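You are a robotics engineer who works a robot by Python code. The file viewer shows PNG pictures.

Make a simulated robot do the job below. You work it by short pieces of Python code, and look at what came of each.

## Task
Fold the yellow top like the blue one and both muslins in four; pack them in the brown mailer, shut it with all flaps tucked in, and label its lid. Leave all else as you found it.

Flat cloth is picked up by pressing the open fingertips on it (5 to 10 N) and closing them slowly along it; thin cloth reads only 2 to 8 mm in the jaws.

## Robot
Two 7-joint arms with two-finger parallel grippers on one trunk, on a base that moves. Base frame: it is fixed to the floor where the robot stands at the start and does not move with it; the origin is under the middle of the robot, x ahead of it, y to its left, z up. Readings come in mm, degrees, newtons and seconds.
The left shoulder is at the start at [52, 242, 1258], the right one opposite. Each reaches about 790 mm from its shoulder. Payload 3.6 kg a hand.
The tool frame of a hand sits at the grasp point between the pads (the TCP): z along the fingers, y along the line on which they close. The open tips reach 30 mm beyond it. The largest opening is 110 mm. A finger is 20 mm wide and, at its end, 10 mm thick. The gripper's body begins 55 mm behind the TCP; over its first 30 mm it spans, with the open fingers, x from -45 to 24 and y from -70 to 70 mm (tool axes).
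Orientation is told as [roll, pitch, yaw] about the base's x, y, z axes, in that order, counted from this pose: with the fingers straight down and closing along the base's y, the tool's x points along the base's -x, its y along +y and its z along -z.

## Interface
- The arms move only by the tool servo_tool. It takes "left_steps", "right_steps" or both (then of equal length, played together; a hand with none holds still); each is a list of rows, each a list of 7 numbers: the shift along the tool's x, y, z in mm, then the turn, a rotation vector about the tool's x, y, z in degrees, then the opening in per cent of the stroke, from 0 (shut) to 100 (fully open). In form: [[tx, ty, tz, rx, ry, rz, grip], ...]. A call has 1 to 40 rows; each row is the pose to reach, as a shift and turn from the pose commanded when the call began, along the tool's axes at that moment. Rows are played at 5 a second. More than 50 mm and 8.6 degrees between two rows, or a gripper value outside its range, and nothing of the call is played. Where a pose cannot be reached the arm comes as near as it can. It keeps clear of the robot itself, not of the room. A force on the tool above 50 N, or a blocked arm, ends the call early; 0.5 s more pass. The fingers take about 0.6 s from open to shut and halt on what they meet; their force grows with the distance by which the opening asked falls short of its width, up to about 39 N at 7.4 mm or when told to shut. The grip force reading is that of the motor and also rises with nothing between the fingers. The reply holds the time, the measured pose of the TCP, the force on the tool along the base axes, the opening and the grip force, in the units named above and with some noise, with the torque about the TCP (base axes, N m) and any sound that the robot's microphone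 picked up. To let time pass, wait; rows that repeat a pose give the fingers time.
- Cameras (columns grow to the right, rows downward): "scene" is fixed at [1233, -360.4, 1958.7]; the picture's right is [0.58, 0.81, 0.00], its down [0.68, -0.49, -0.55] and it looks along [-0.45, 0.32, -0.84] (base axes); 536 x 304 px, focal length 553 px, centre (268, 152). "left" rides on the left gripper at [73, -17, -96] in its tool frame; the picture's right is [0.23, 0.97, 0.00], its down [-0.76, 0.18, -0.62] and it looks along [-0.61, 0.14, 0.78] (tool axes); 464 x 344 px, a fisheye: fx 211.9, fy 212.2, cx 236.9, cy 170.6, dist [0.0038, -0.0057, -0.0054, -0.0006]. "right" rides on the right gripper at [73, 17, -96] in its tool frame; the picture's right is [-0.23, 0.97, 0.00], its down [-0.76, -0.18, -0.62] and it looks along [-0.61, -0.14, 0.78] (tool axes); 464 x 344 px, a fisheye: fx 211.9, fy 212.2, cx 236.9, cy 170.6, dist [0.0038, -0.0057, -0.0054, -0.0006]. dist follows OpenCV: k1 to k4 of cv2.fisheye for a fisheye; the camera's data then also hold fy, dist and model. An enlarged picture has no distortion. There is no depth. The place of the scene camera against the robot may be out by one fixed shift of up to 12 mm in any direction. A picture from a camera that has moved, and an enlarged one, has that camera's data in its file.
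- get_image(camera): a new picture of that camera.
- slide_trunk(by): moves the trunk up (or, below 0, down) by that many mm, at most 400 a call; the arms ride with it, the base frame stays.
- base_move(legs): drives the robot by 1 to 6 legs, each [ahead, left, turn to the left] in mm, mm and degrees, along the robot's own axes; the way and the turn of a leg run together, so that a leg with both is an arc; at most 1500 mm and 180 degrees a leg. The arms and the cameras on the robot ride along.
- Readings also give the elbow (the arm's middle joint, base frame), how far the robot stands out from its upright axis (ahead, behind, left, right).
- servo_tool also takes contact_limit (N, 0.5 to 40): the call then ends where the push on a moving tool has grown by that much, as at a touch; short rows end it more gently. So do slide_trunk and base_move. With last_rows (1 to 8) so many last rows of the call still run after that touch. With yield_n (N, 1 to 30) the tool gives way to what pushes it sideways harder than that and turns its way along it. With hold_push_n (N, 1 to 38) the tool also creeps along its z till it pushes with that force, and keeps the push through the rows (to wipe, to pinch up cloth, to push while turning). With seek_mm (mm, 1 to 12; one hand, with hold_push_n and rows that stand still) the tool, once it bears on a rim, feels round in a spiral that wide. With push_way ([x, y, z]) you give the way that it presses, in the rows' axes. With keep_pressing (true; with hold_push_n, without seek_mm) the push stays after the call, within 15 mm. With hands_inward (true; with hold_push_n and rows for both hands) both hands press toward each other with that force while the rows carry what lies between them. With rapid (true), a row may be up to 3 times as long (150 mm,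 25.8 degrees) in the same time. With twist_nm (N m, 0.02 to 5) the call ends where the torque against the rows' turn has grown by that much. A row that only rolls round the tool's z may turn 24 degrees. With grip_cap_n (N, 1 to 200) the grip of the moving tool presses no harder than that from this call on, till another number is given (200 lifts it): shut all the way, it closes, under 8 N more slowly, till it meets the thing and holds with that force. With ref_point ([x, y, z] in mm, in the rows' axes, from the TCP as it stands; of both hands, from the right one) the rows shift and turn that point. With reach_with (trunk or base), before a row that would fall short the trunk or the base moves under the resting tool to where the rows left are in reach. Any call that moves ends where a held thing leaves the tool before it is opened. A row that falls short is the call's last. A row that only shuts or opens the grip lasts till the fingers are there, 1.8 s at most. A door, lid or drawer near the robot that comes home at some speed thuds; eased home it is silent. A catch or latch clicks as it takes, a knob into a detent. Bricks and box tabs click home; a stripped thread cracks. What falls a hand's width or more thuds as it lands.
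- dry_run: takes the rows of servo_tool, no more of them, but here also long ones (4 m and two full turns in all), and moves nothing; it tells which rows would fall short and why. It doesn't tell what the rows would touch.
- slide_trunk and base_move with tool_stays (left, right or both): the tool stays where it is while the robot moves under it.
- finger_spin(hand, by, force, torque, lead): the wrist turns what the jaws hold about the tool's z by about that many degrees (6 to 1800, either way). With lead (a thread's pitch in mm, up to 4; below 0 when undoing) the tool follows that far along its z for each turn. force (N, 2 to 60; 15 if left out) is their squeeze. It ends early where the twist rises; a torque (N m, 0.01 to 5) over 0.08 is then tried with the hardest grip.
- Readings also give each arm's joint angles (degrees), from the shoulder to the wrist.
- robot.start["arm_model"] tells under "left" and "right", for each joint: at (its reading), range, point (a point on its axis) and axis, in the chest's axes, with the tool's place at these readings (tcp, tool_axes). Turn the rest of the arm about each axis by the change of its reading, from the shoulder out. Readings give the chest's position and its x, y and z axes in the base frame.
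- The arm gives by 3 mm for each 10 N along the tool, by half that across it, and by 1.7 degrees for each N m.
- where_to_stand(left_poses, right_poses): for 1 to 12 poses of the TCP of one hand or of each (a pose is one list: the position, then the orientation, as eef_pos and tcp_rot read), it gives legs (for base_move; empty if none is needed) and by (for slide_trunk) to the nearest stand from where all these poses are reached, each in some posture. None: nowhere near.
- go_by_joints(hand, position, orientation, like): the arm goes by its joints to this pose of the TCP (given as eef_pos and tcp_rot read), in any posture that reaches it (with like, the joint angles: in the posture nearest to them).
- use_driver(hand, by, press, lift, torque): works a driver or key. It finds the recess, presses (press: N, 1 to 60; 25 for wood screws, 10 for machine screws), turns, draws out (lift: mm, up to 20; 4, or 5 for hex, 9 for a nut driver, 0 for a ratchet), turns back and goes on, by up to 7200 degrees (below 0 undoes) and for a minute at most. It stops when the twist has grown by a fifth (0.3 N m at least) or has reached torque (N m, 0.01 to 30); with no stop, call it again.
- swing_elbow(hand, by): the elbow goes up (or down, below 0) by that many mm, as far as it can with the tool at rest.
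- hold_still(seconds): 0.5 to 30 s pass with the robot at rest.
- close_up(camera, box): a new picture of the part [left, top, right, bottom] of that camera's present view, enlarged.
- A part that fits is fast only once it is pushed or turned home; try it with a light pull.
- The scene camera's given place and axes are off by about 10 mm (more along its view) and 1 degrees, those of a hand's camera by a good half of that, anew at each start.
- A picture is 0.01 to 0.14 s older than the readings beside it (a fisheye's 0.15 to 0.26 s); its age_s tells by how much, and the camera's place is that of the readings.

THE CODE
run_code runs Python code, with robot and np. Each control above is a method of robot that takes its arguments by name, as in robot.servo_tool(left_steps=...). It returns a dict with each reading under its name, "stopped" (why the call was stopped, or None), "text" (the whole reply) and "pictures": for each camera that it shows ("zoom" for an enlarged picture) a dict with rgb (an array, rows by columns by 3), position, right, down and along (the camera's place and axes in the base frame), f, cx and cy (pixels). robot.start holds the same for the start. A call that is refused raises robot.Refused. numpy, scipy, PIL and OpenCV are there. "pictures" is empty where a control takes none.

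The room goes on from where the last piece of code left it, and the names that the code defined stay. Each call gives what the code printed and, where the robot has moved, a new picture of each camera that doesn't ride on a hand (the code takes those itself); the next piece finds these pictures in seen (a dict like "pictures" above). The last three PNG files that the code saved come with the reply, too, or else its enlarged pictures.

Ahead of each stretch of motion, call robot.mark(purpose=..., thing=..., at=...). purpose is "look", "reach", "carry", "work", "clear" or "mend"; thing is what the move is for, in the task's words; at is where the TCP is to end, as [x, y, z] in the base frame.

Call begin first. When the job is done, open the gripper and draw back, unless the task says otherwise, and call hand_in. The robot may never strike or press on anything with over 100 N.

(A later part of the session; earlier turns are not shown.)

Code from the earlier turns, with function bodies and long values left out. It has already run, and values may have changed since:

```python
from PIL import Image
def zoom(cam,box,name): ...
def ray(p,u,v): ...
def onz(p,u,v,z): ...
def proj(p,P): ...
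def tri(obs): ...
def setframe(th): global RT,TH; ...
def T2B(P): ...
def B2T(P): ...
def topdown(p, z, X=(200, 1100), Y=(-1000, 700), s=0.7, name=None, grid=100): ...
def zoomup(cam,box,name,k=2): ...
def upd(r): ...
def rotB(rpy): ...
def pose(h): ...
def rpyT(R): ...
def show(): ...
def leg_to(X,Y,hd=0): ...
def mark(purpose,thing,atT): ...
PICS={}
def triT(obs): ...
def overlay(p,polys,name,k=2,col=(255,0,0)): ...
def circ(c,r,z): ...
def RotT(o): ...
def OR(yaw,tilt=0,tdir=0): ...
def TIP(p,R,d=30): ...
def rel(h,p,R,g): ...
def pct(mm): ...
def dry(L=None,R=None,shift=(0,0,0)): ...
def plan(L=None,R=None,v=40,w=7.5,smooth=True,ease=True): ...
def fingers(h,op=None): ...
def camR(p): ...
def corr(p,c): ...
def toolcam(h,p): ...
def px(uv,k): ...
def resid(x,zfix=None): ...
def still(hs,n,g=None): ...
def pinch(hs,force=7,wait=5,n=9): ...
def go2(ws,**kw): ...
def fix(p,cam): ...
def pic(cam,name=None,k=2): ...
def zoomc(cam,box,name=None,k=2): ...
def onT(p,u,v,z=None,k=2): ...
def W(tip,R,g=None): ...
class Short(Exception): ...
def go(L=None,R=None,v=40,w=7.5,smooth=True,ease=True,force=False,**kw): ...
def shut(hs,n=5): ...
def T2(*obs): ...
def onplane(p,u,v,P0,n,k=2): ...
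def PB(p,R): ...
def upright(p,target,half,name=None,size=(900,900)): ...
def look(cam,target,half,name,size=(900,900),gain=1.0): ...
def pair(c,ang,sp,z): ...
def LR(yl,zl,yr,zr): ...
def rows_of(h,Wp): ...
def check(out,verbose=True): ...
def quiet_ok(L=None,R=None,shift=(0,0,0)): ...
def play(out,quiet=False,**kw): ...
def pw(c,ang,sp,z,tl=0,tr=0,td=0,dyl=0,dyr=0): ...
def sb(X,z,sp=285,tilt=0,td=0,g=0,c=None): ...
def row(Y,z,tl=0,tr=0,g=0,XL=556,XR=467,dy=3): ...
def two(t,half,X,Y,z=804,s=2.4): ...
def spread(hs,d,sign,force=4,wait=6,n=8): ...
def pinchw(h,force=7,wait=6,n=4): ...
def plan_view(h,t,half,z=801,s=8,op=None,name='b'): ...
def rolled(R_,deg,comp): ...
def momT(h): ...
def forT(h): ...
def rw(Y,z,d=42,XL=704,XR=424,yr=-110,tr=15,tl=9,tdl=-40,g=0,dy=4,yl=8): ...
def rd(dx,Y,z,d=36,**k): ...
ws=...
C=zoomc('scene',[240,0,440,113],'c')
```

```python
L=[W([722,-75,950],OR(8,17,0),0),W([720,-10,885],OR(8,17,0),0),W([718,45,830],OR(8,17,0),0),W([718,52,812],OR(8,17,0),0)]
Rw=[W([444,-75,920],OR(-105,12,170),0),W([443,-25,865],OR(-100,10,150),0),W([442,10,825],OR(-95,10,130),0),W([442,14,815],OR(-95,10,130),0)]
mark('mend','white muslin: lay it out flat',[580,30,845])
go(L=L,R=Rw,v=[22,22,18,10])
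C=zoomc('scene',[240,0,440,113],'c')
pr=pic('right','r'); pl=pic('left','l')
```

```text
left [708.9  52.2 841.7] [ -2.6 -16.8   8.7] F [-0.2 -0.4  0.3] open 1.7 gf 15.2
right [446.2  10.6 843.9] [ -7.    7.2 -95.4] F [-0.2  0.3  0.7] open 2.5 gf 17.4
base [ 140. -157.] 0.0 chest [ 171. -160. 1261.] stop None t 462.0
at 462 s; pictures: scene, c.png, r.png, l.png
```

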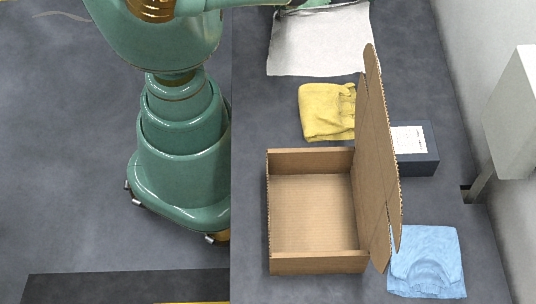

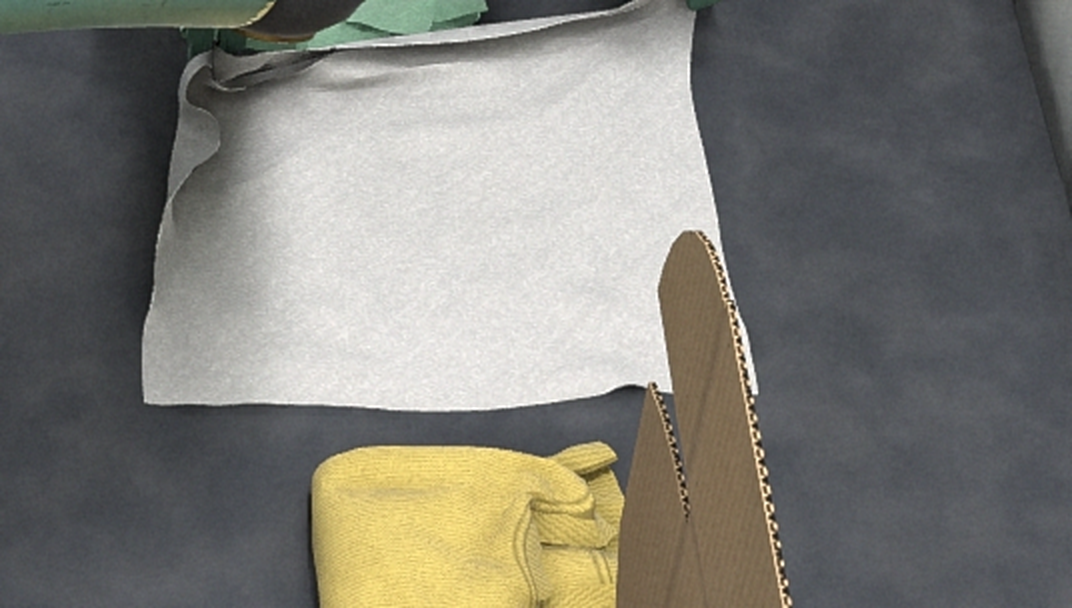

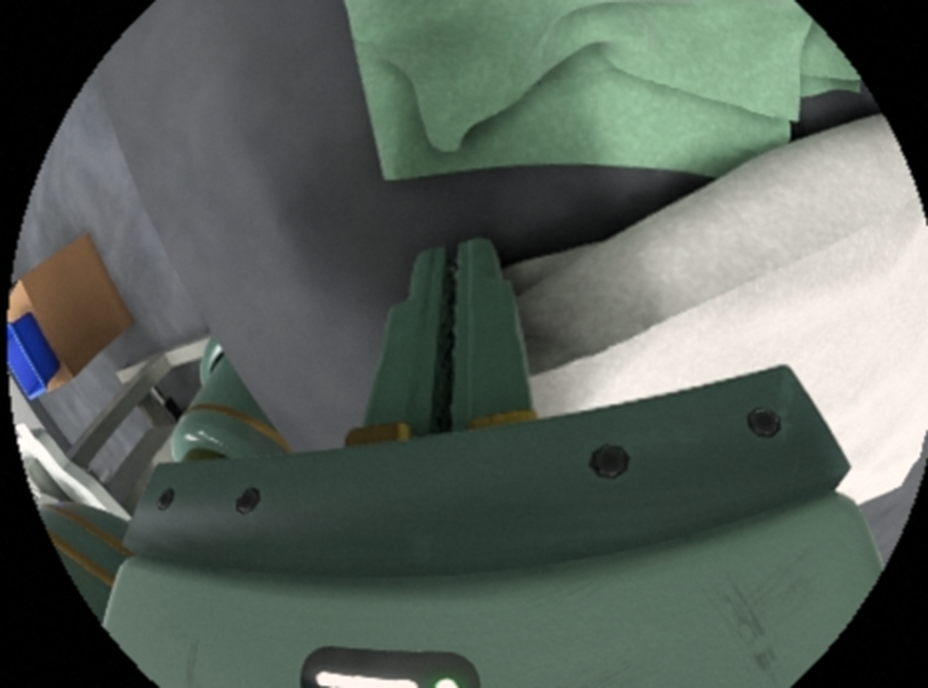

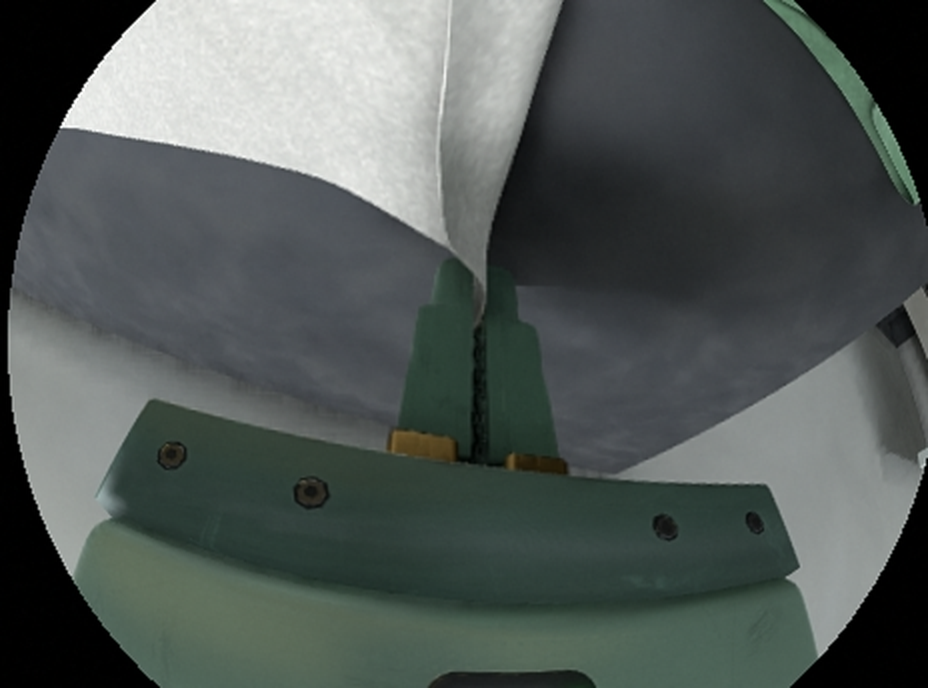

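```python
Rw=[W([442,15,813],OR(-95,10,130),pct(26)),W([440,22,840],OR(-95,10,130),pct(30)),W([432,-5,885],OR(-60,5,100),pct(30))]
mark('mend','white muslin: regrip the near corner',Rw[-1][0])
go(R=Rw,v=[1,12,20])
q=look('right',(450,-20,810),90,'a',gain=0.9)
im=topdown(q,805,X=(380,520),Y=(-80,60),s=6,name='b',grid=20)
C=zoomc('scene',[255,0,335,45],'c')
```

```text
left [709.   52.3 841.6] [ -2.6 -16.8   8.7] F [-0.  -0.5  0.4] open 1.7 gf 14.8
right [432.2  -7.3 915.2] [  1.7   4.5 -59.7] F [-0.6  0.1  0.5] open 30.5 gf 0.0
base [ 140. -157.] 0.0 chest [ 172. -160. 1261.] stop None t 464.5
at 464 s; pictures: scene, a.png, b.png, c.png
```

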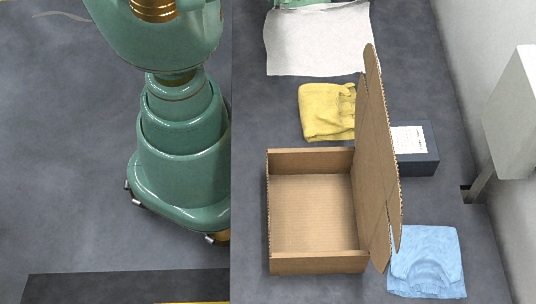

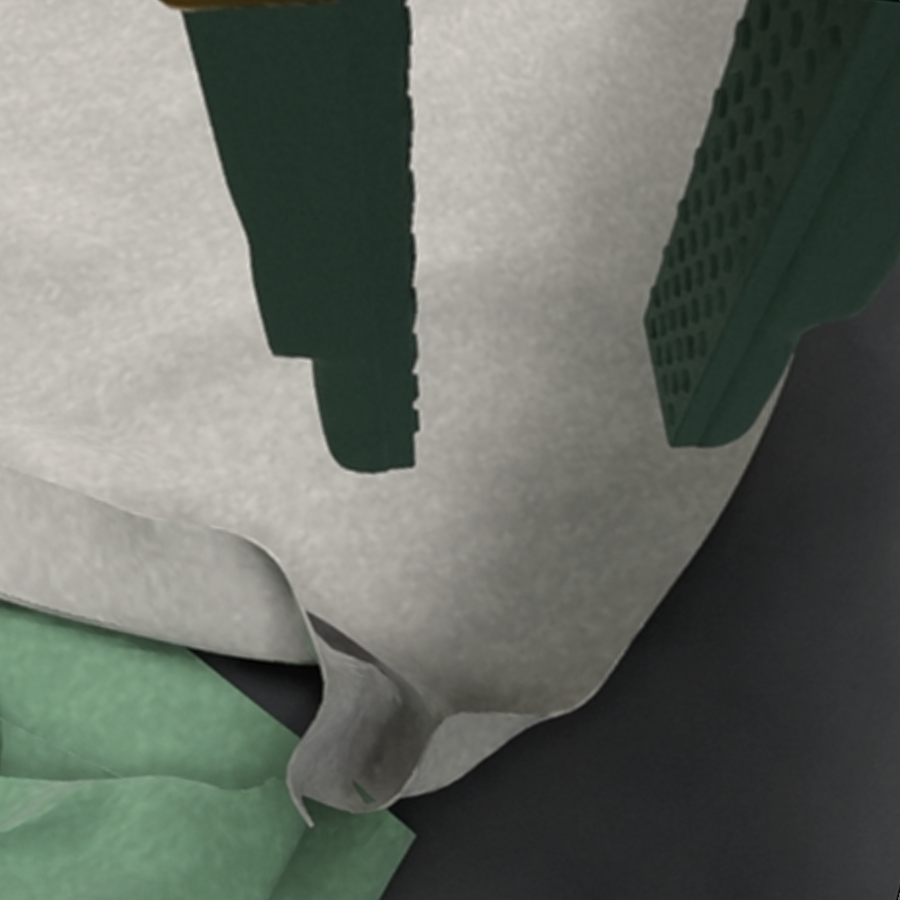

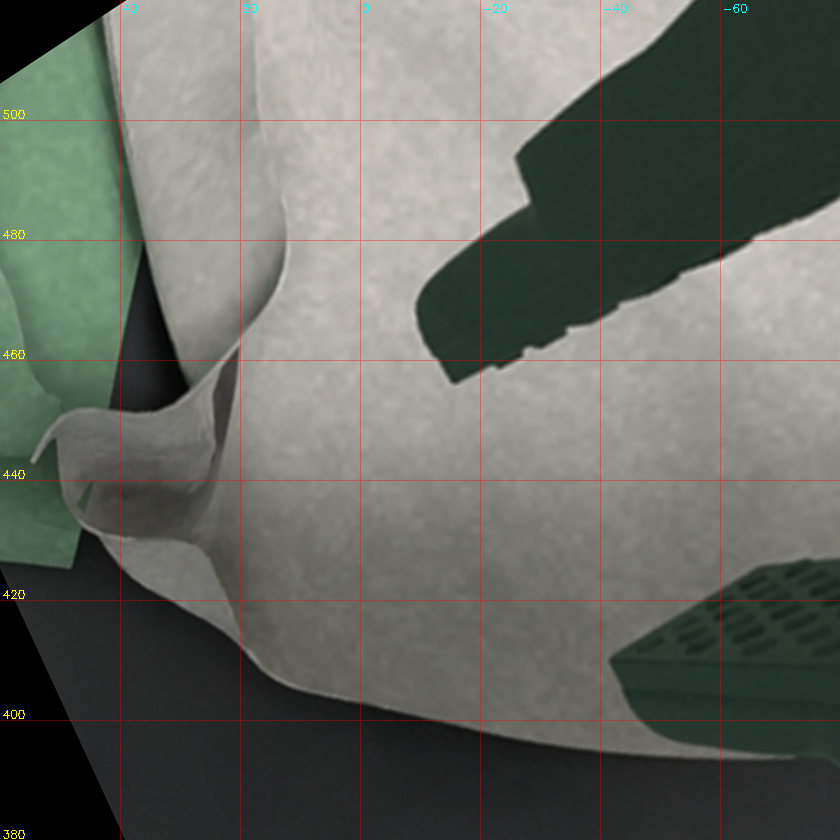

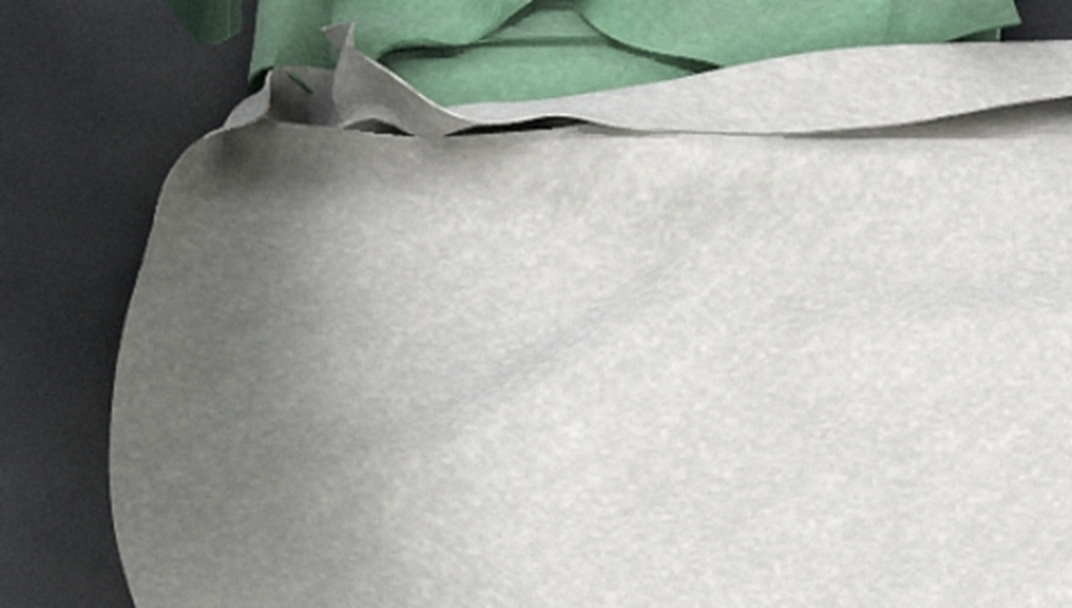

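```python
A=PICS['a']
for nm,a_,c_ in(('apex',(312,826),(322,28)),('bend',(288,775),(352,24)),('edge',(325,685),(420,95)),('edge2',(360,810),(334,80)),('edge3',(400,798),(272,70))):
    print(nm,T2((A,*a_,1),(C,*c_,2)))
q=look('right',(438,38,830),35,'a',gain=1.3)
```

```text
apex (array([441.4,  54.5, 813.4]), array([0.5, 0.5]))
bend (array([447.9,  48.8, 819.6]), array([0.7, 0.7]))
edge (array([456.6,  32.5, 812.2]), array([5.4, 5.4]))
edge2 (array([440. ,  48.8, 802.9]), array([3.5, 3.5]))
edge3 (array([429.9,  43.9, 811. ]), array([0.4, 0.4]))
at 464 s; pictures: a.png
```

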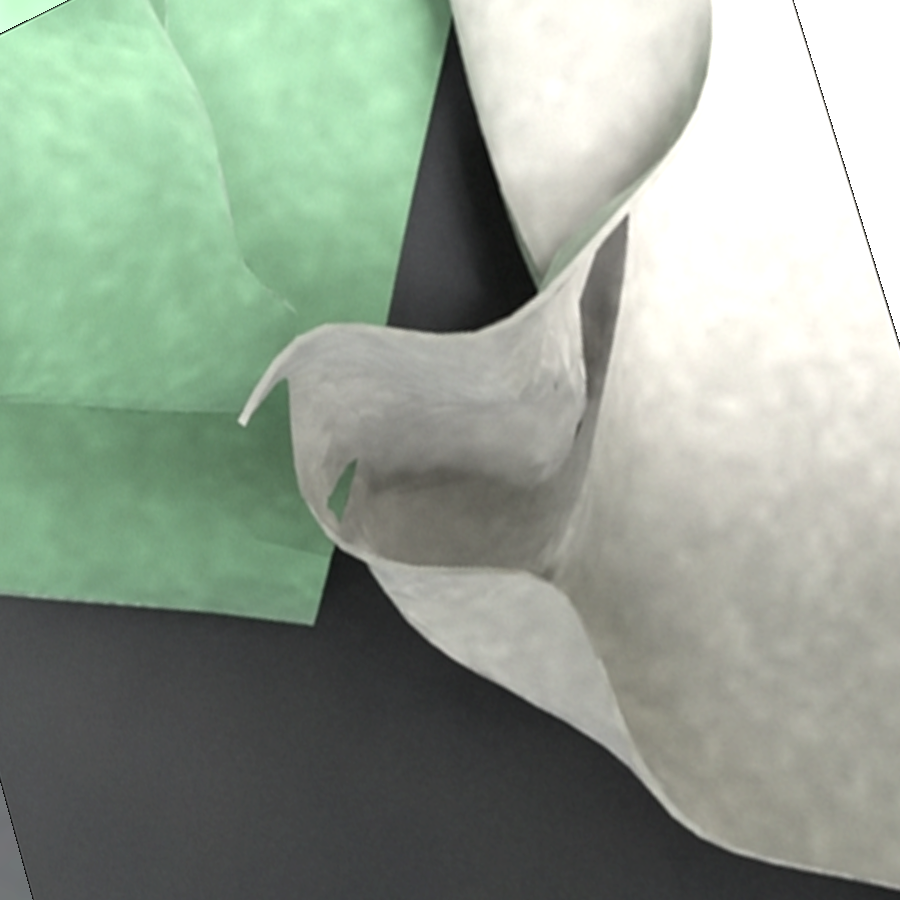

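```python
Rr=OR(-90,6,110)
mark('reach','white muslin: near corner',TIP([448,41,811],Rr))
go(R=[W([446,35,850],Rr,pct(22)),W([448,41,825],Rr,pct(20)),W([448,41,812],Rr,pct(20))],v=[20,12,8])
q=look('right',(446,42,815),40,'a',gain=1.3)
C=zoomc('scene',[262,0,312,28],'c')
```

```text
left [708.9  52.1 841.6] [ -2.6 -16.8   8.7] F [-0.2 -0.3  0.2] open 1.7 gf 15.1
right [449.   37.7 842.4] [ -2.    5.6 -90.3] F [-0.7  0.6  0.5] open 19.6 gf 0.2
base [ 140. -157.] 0.0 chest [ 171. -160. 1262.] stop None t 466.8
at 467 s; pictures: scene, a.png, c.png
```

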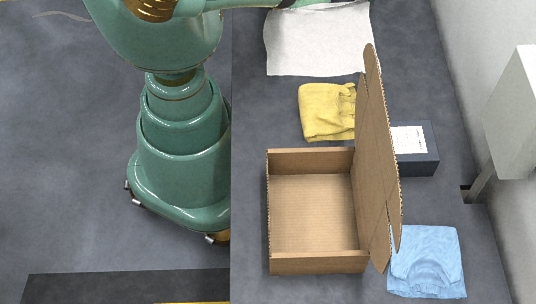

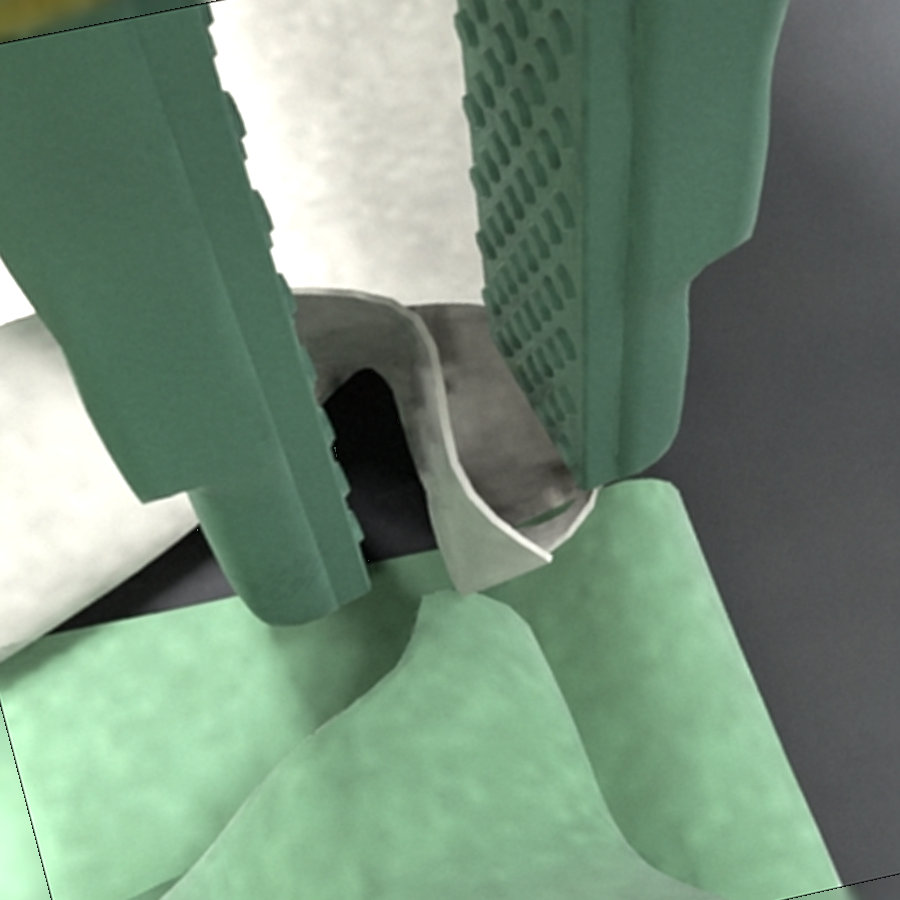

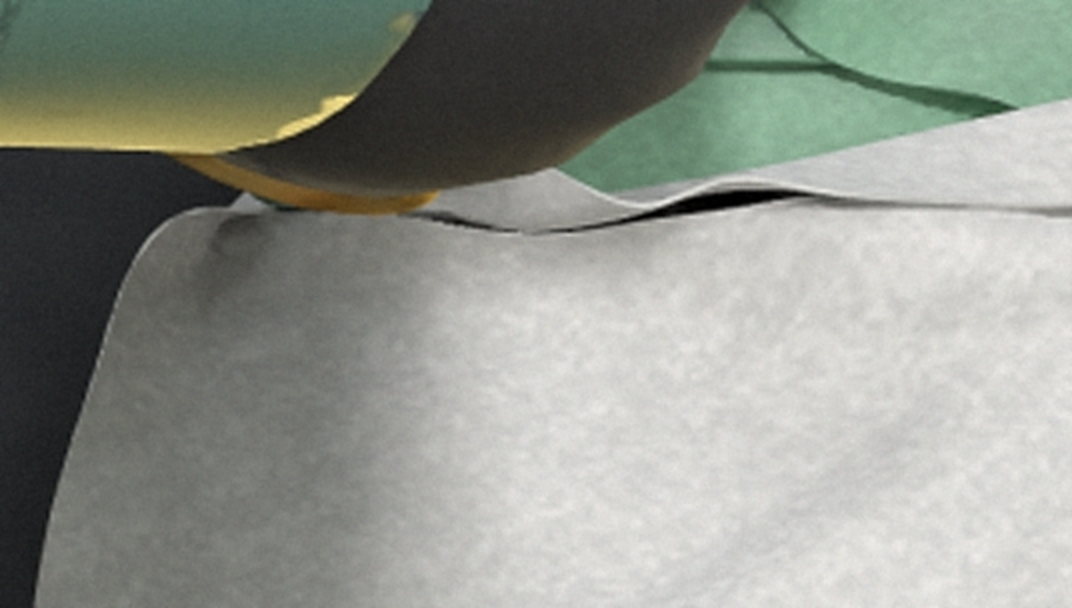

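```python
go(R=[W([448,41,809.5],Rr,pct(20))],v=3)
shut(['right'],n=3)
mark('work','white muslin: first fold',[435,40,880])
go(L=[W([718,52,825],OR(8,17,0),0),W([716,50,845],OR(8,17,0),0)],R=[W([446,40,832],OR(-80,6,100),0),W([432,42,850],OR(-20,10,90),0)],v=10,w=7)
C=zoomc('scene',[240,0,440,113],'c')
pr=pic('right','r')
```

```text
left [708.9  52.2 841.7] [ -2.6 -16.8   8.7] F [-0.3 -0.3  0.2] open 1.7 gf 15.5
right [449.2  38.  839.4] [ -2.    5.6 -90.3] F [0.2 0.4 0.4] open 19.6 gf 0.0
base [ 140. -157.] 0.0 chest [ 171. -160. 1262.] stop None t 467.7
left [707.6  51.8 841.3] [ -2.6 -16.6   8.7] F [-3.1 -0.8 -0.2] open 1.7 gf 16.0
right [450.5  38.4 841. ] [ -2.2   5.9 -90.1] F [2.3 0.9 4.2] open 2.0 gf 35.6
base [ 140. -157.] 0.0 chest [ 171. -160. 1262.] stop None t 469.2
left [708.2  50.1 874.1] [ -2.1 -17.1   8.1] F [-0.1 -0.2  0. ] open 1.7 gf 15.8
right [430.9  36.5 877.9] [  9.4   3.2 -20. ] F [-0.3  0.5  0.2] open 2.0 gf 34.8
base [ 140. -157.] 0.0 chest [ 171. -160. 1262.] stop None t 472.0
at 472 s; pictures: scene, c.png, r.png
```

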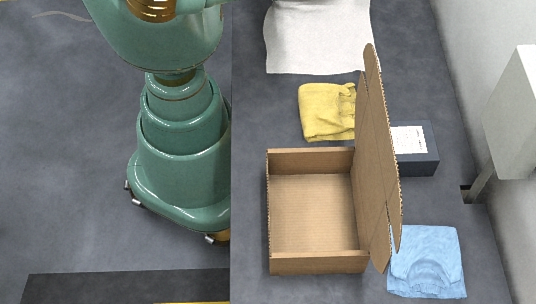

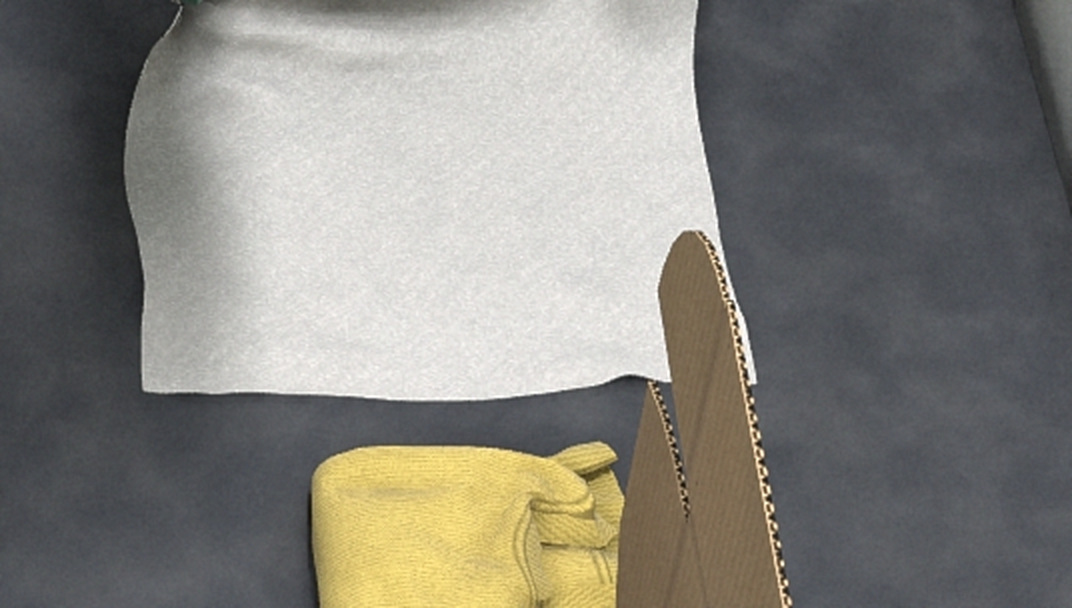

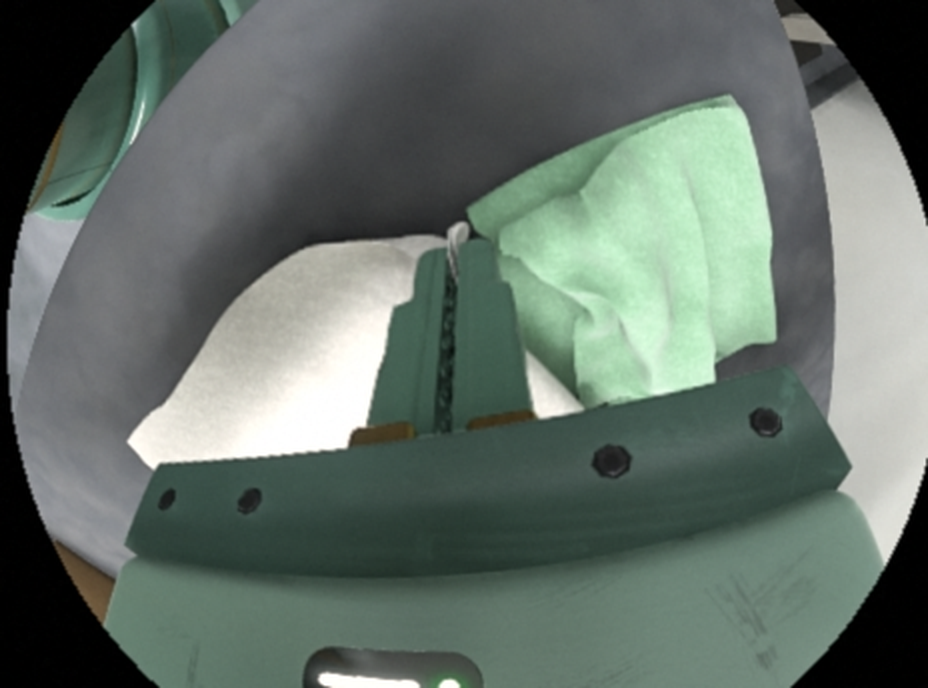

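```python
def rf(Y,z,XL=704,XR=420,tl=14,tdl=0,yr=-10,tr=0,tdr=90,yl=8,dy=0,g=0):
    return W([XL,Y,z-2.5],OR(yl,tl,tdl),g),W([XR,Y+dy,z+2.5],OR(yr,tr,tdr),g)
ws=[rf(20,890,XL=711,XR=427,tl=16,yr=-15,tr=7,dy=-6),rf(-25,922,XL=706,XR=422,tl=15,tr=3,dy=-4),rf(-70,932,XL=703,XR=419)]
mark('work','white muslin: first fold',[560,-70,962])
go2(ws,v=20)
go2([rf(-70,932,XL=709,XR=409)],v=3,ease=False,contact_limit=1.2)
C=zoomc('scene',[240,0,440,113],'c')
pl=pic('left','l'); pr=pic('right','r')
```

```text
left [696.8 -69.3 959. ] [ -2.  -13.8   8.2] F [ 0.7 -0.1  0. ] open 1.7 gf 16.0
right [419.9 -69.5 964.7] [-0.1  0.3 -9.8] F [-0.   0.6  0.2] open 2.0 gf 34.5
base [ 140. -157.] 0.0 chest [ 171. -160. 1263.] stop None t 474.6
!! ["stopped in row 4 (left hand): the force on the tool changed by as much as was asked; the commanded pose now lies on the row's line, as far along as the tool got"]
left [698.6 -70.1 958.5] [ -2.  -13.6   8.1] F [-0.8 -0.1  0. ] open 1.7 gf 15.7
right [414.  -69.7 964.6] [ 0.1  0.1 -9.8] F [1.1 0.6 0. ] open 2.0 gf 34.3
base [ 140. -157.] 0.0 chest [ 171. -160. 1263.] stop stopped in row 4 (left hand): the force on the tool changed by as much as was asked; the commanded pose now lies on the row's line, as far along as the tool got t 476.4
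at 477 s; pictures: scene, c.png, l.png, r.png
```

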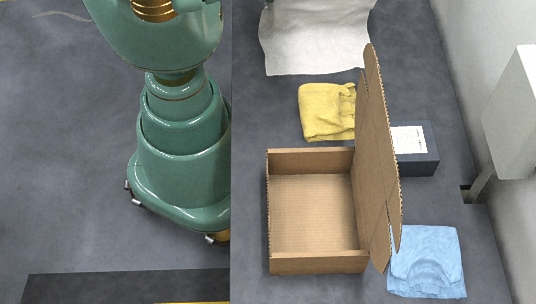

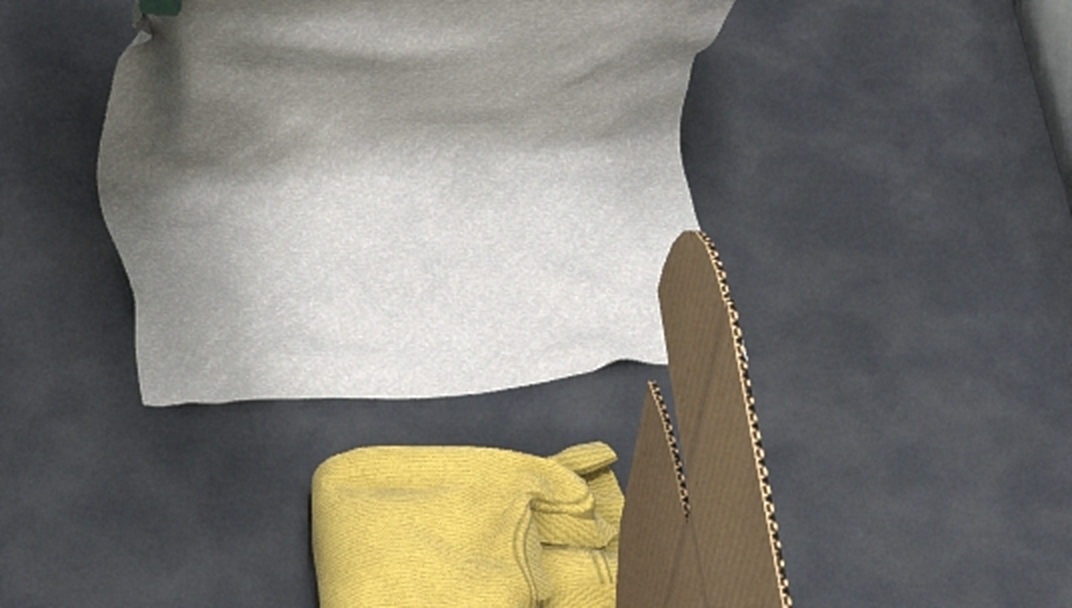

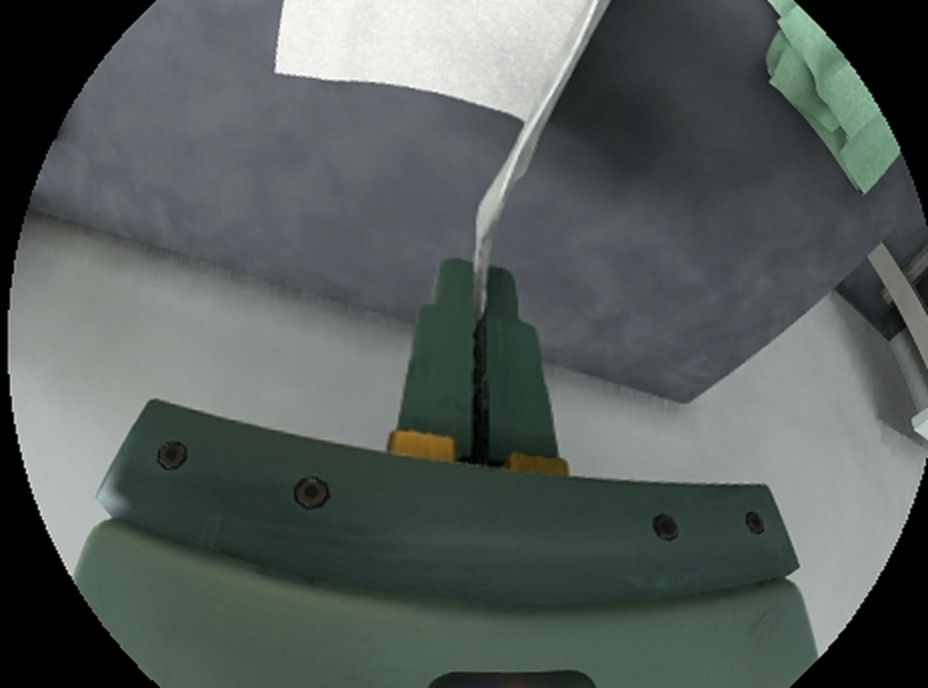

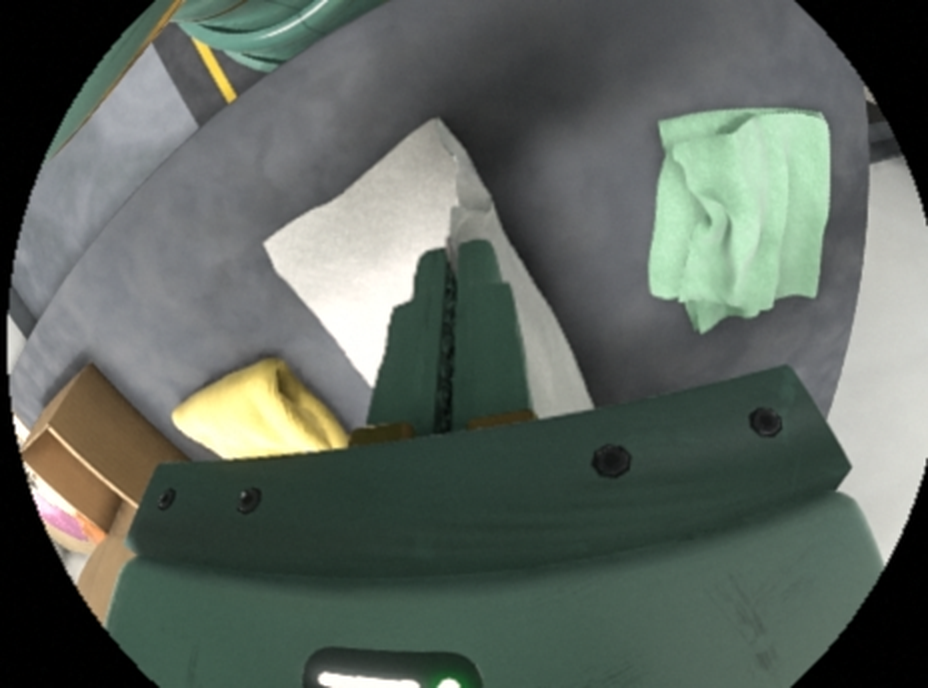

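```python
print('near',onT(C,143,405,803),onT(pr,263,243,803),'far',onT(pl,275,72,803))
print('near fold',onT(pr,438,118,803),'far edge at fold',onT(pl,523,121,803))
a=topdown(pl,803,X=(340,760),Y=(-280,40),s=1.9,grid=20); b=topdown(pr,803,X=(340,760),Y=(-280,40),s=1.9,grid=20)
Image.fromarray(np.hstack([a,b])).save('b.png')
```

```text
near [ 399.9 -222.2  803. ] [ 400.2 -219.8  803. ] far [ 707.6 -201.7  803. ]
near fold [382.  -73.5 803. ] far edge at fold [693.3 -58.  803. ]
at 477 s; pictures: b.png
```

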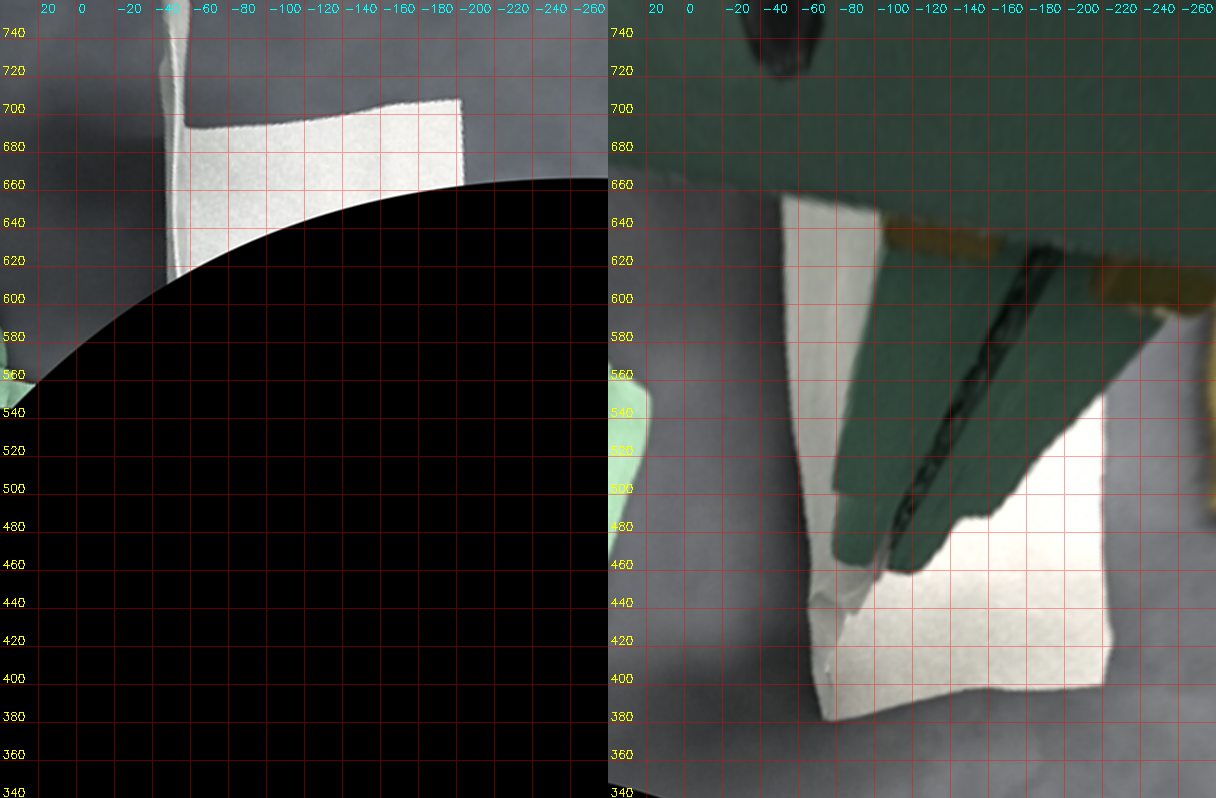

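```python
ws=[rf(-122,915,XL=702,XR=415,dy=-10,tl=14,tdl=-10),rf(-170,865,XL=700,XR=414,dy=-17,tl=14,tdl=-20),rf(-191,826,XL=699,XR=413,dy=-20,tl=14,tdl=-20),rf(-192,811,XL=699,XR=413,dy=-20,tl=14,tdl=-20)]
mark('work','white muslin: first fold',[556,-200,841])
go2(ws,v=[20,20,16,8])
C=zoomc('scene',[240,0,440,113],'c')
im=topdown(C,805,X=(340,760),Y=(-300,0),s=2.2,name='b',grid=20)
q=look('left',(690,-170,810),90,'a',gain=0.9)
```

```text
left [ 692.6 -189.6  837.6] [ -6.7 -12.6   8.9] F [-1.  -0.4  0.5] open 1.7 gf 15.5
right [ 412.9 -212.9  844. ] [ -0.1  -0.  -10.4] F [0.9 0.7 1.7] open 2.0 gf 34.5
base [ 140. -157.] 0.0 chest [ 171. -160. 1263.] stop None t 479.7
at 480 s; pictures: scene, c.png, b.png, a.png
```

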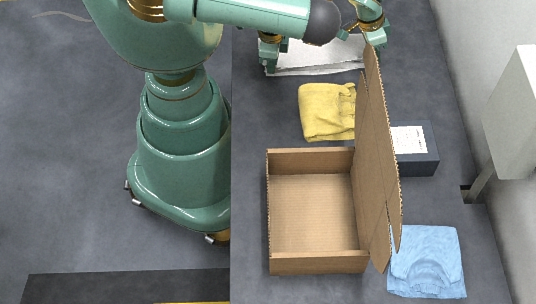

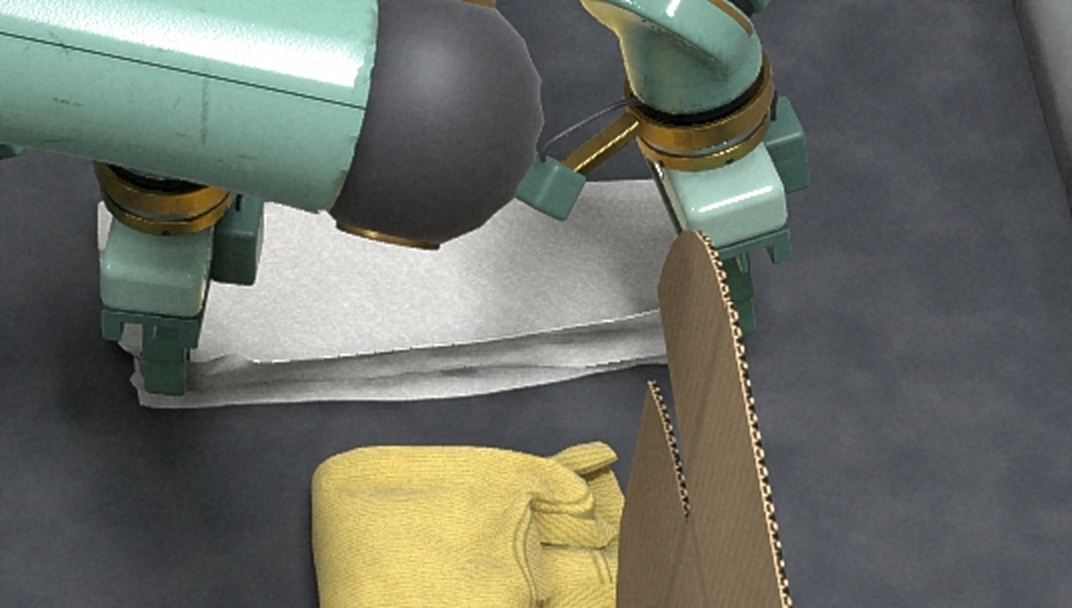

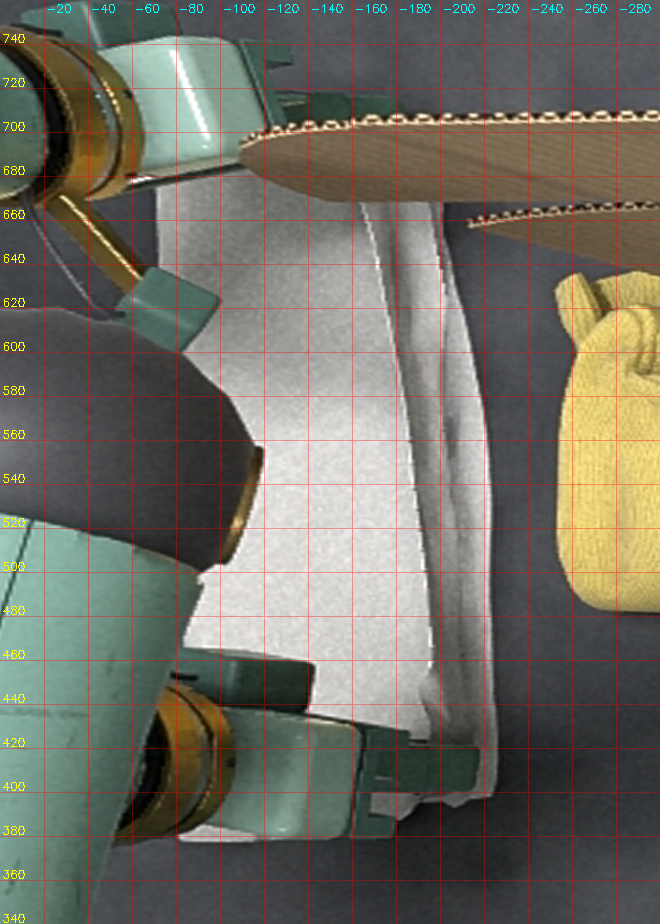

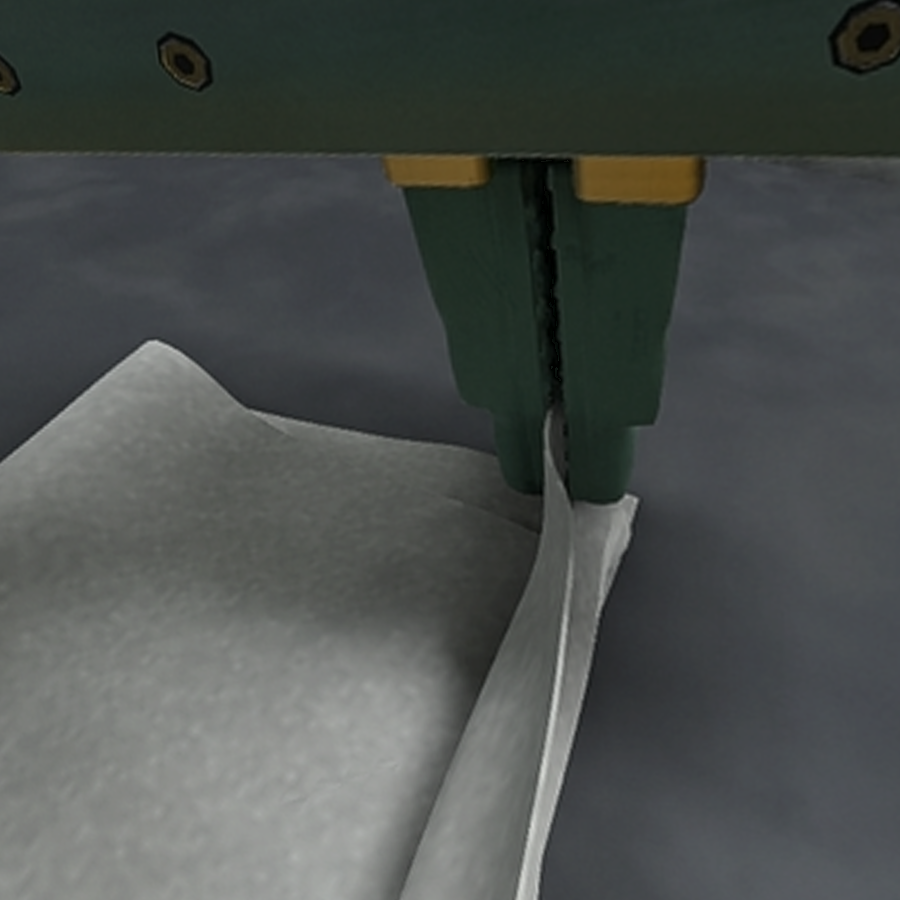

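```python
k=dict(XL=699,XR=414,dy=-20,tl=14,tdl=-20)
ws=[rf(-185,810,**k),rf(-198,809,g=pct(26),**k),rf(-222,808,g=pct(26),**k),rf(-226,835,g=pct(30),**k),rf(-190,900,g=pct(44),XL=690,XR=420,dy=-20,tl=12,tdl=-20,yl=20,yr=-20)]
mark('clear','white muslin',[555,-200,930])
go2(ws,v=[5,4,8,15,30])
C=zoomc('scene',[240,0,440,113],'c')
im=topdown(C,805,X=(340,760),Y=(-300,0),s=2.2,name='b',grid=20)
pl=pic('left','l')
```

```text
left [ 684.6 -188.2  926.7] [-7.9 -9.2 20.7] F [-0.1 -0.3 -0.2] open 44.5 gf 0.1
right [ 419.1 -209.5  931.7] [  0.    0.  -19.8] F [-0.4  0.2  0.1] open 44.2 gf 0.0
base [ 140. -157.] 0.0 chest [ 171. -160. 1263.] stop None t 483.2
at 483 s; pictures: scene, c.png, b.png, l.png
```

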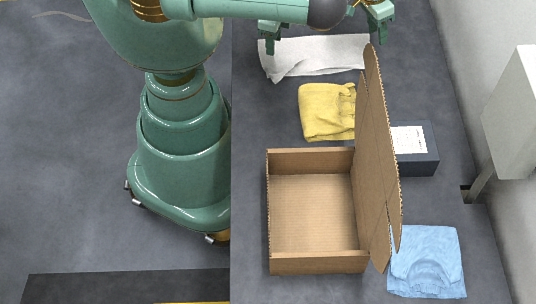

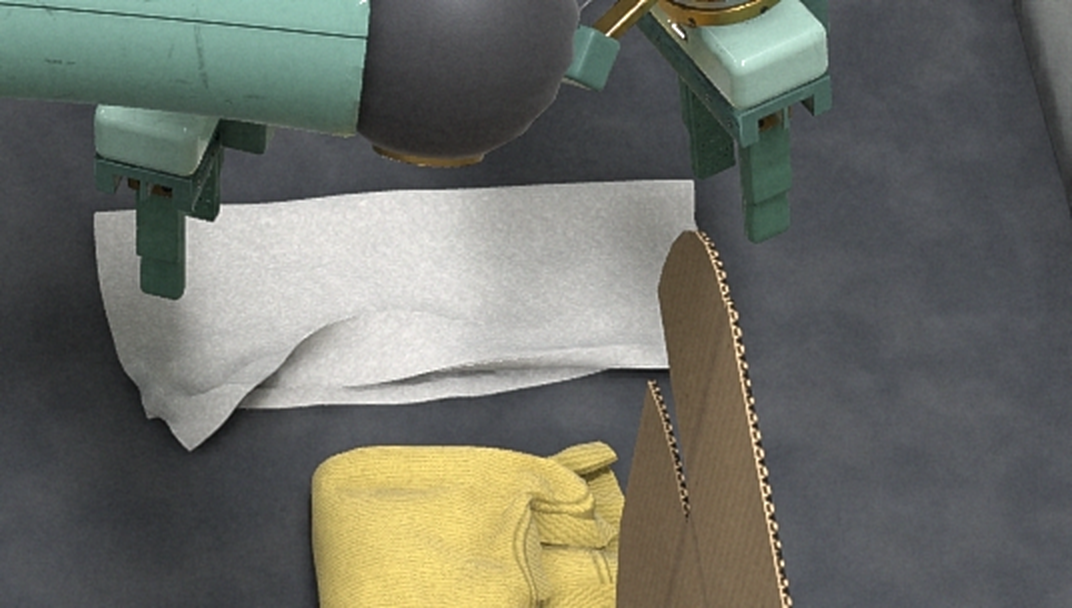

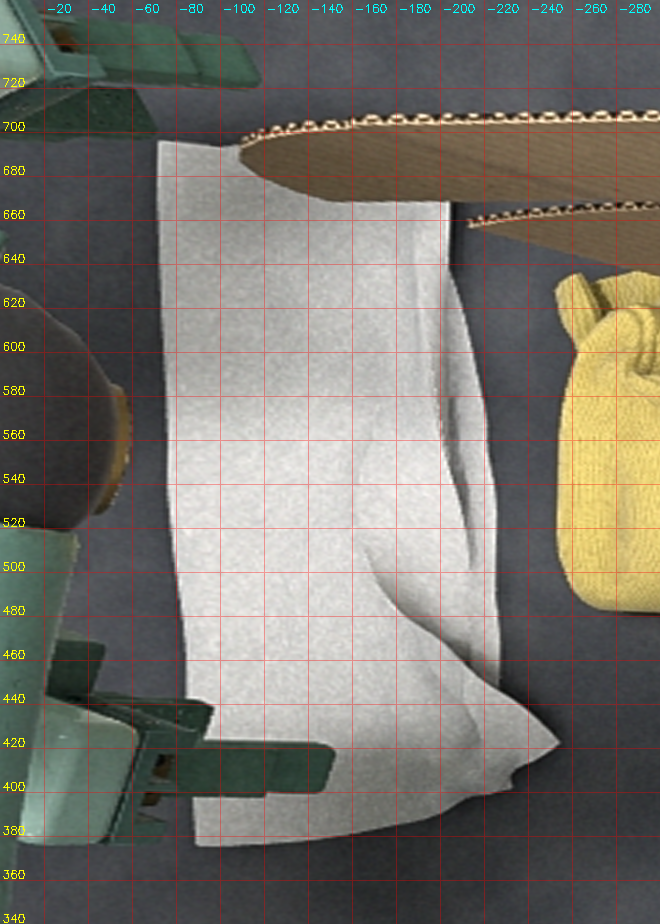

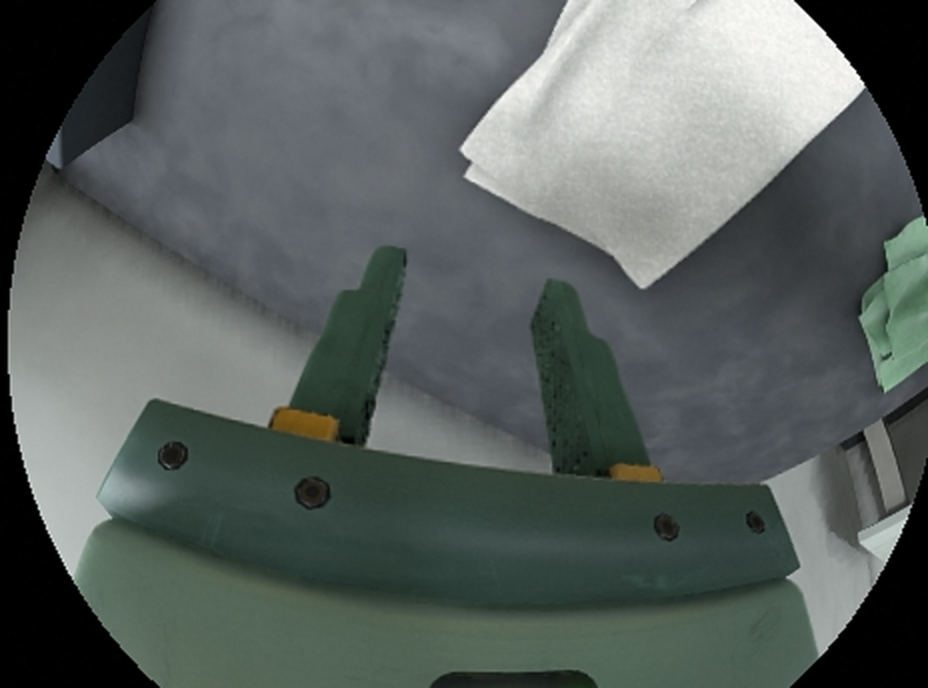

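```python
zoomc('scene',[0,250,95,304],'a')
zoomc('scene',[140,250,235,304],'b')
pr=pic('right','r')
```

```text
at 483 s; pictures: a.png, b.png, r.png
```

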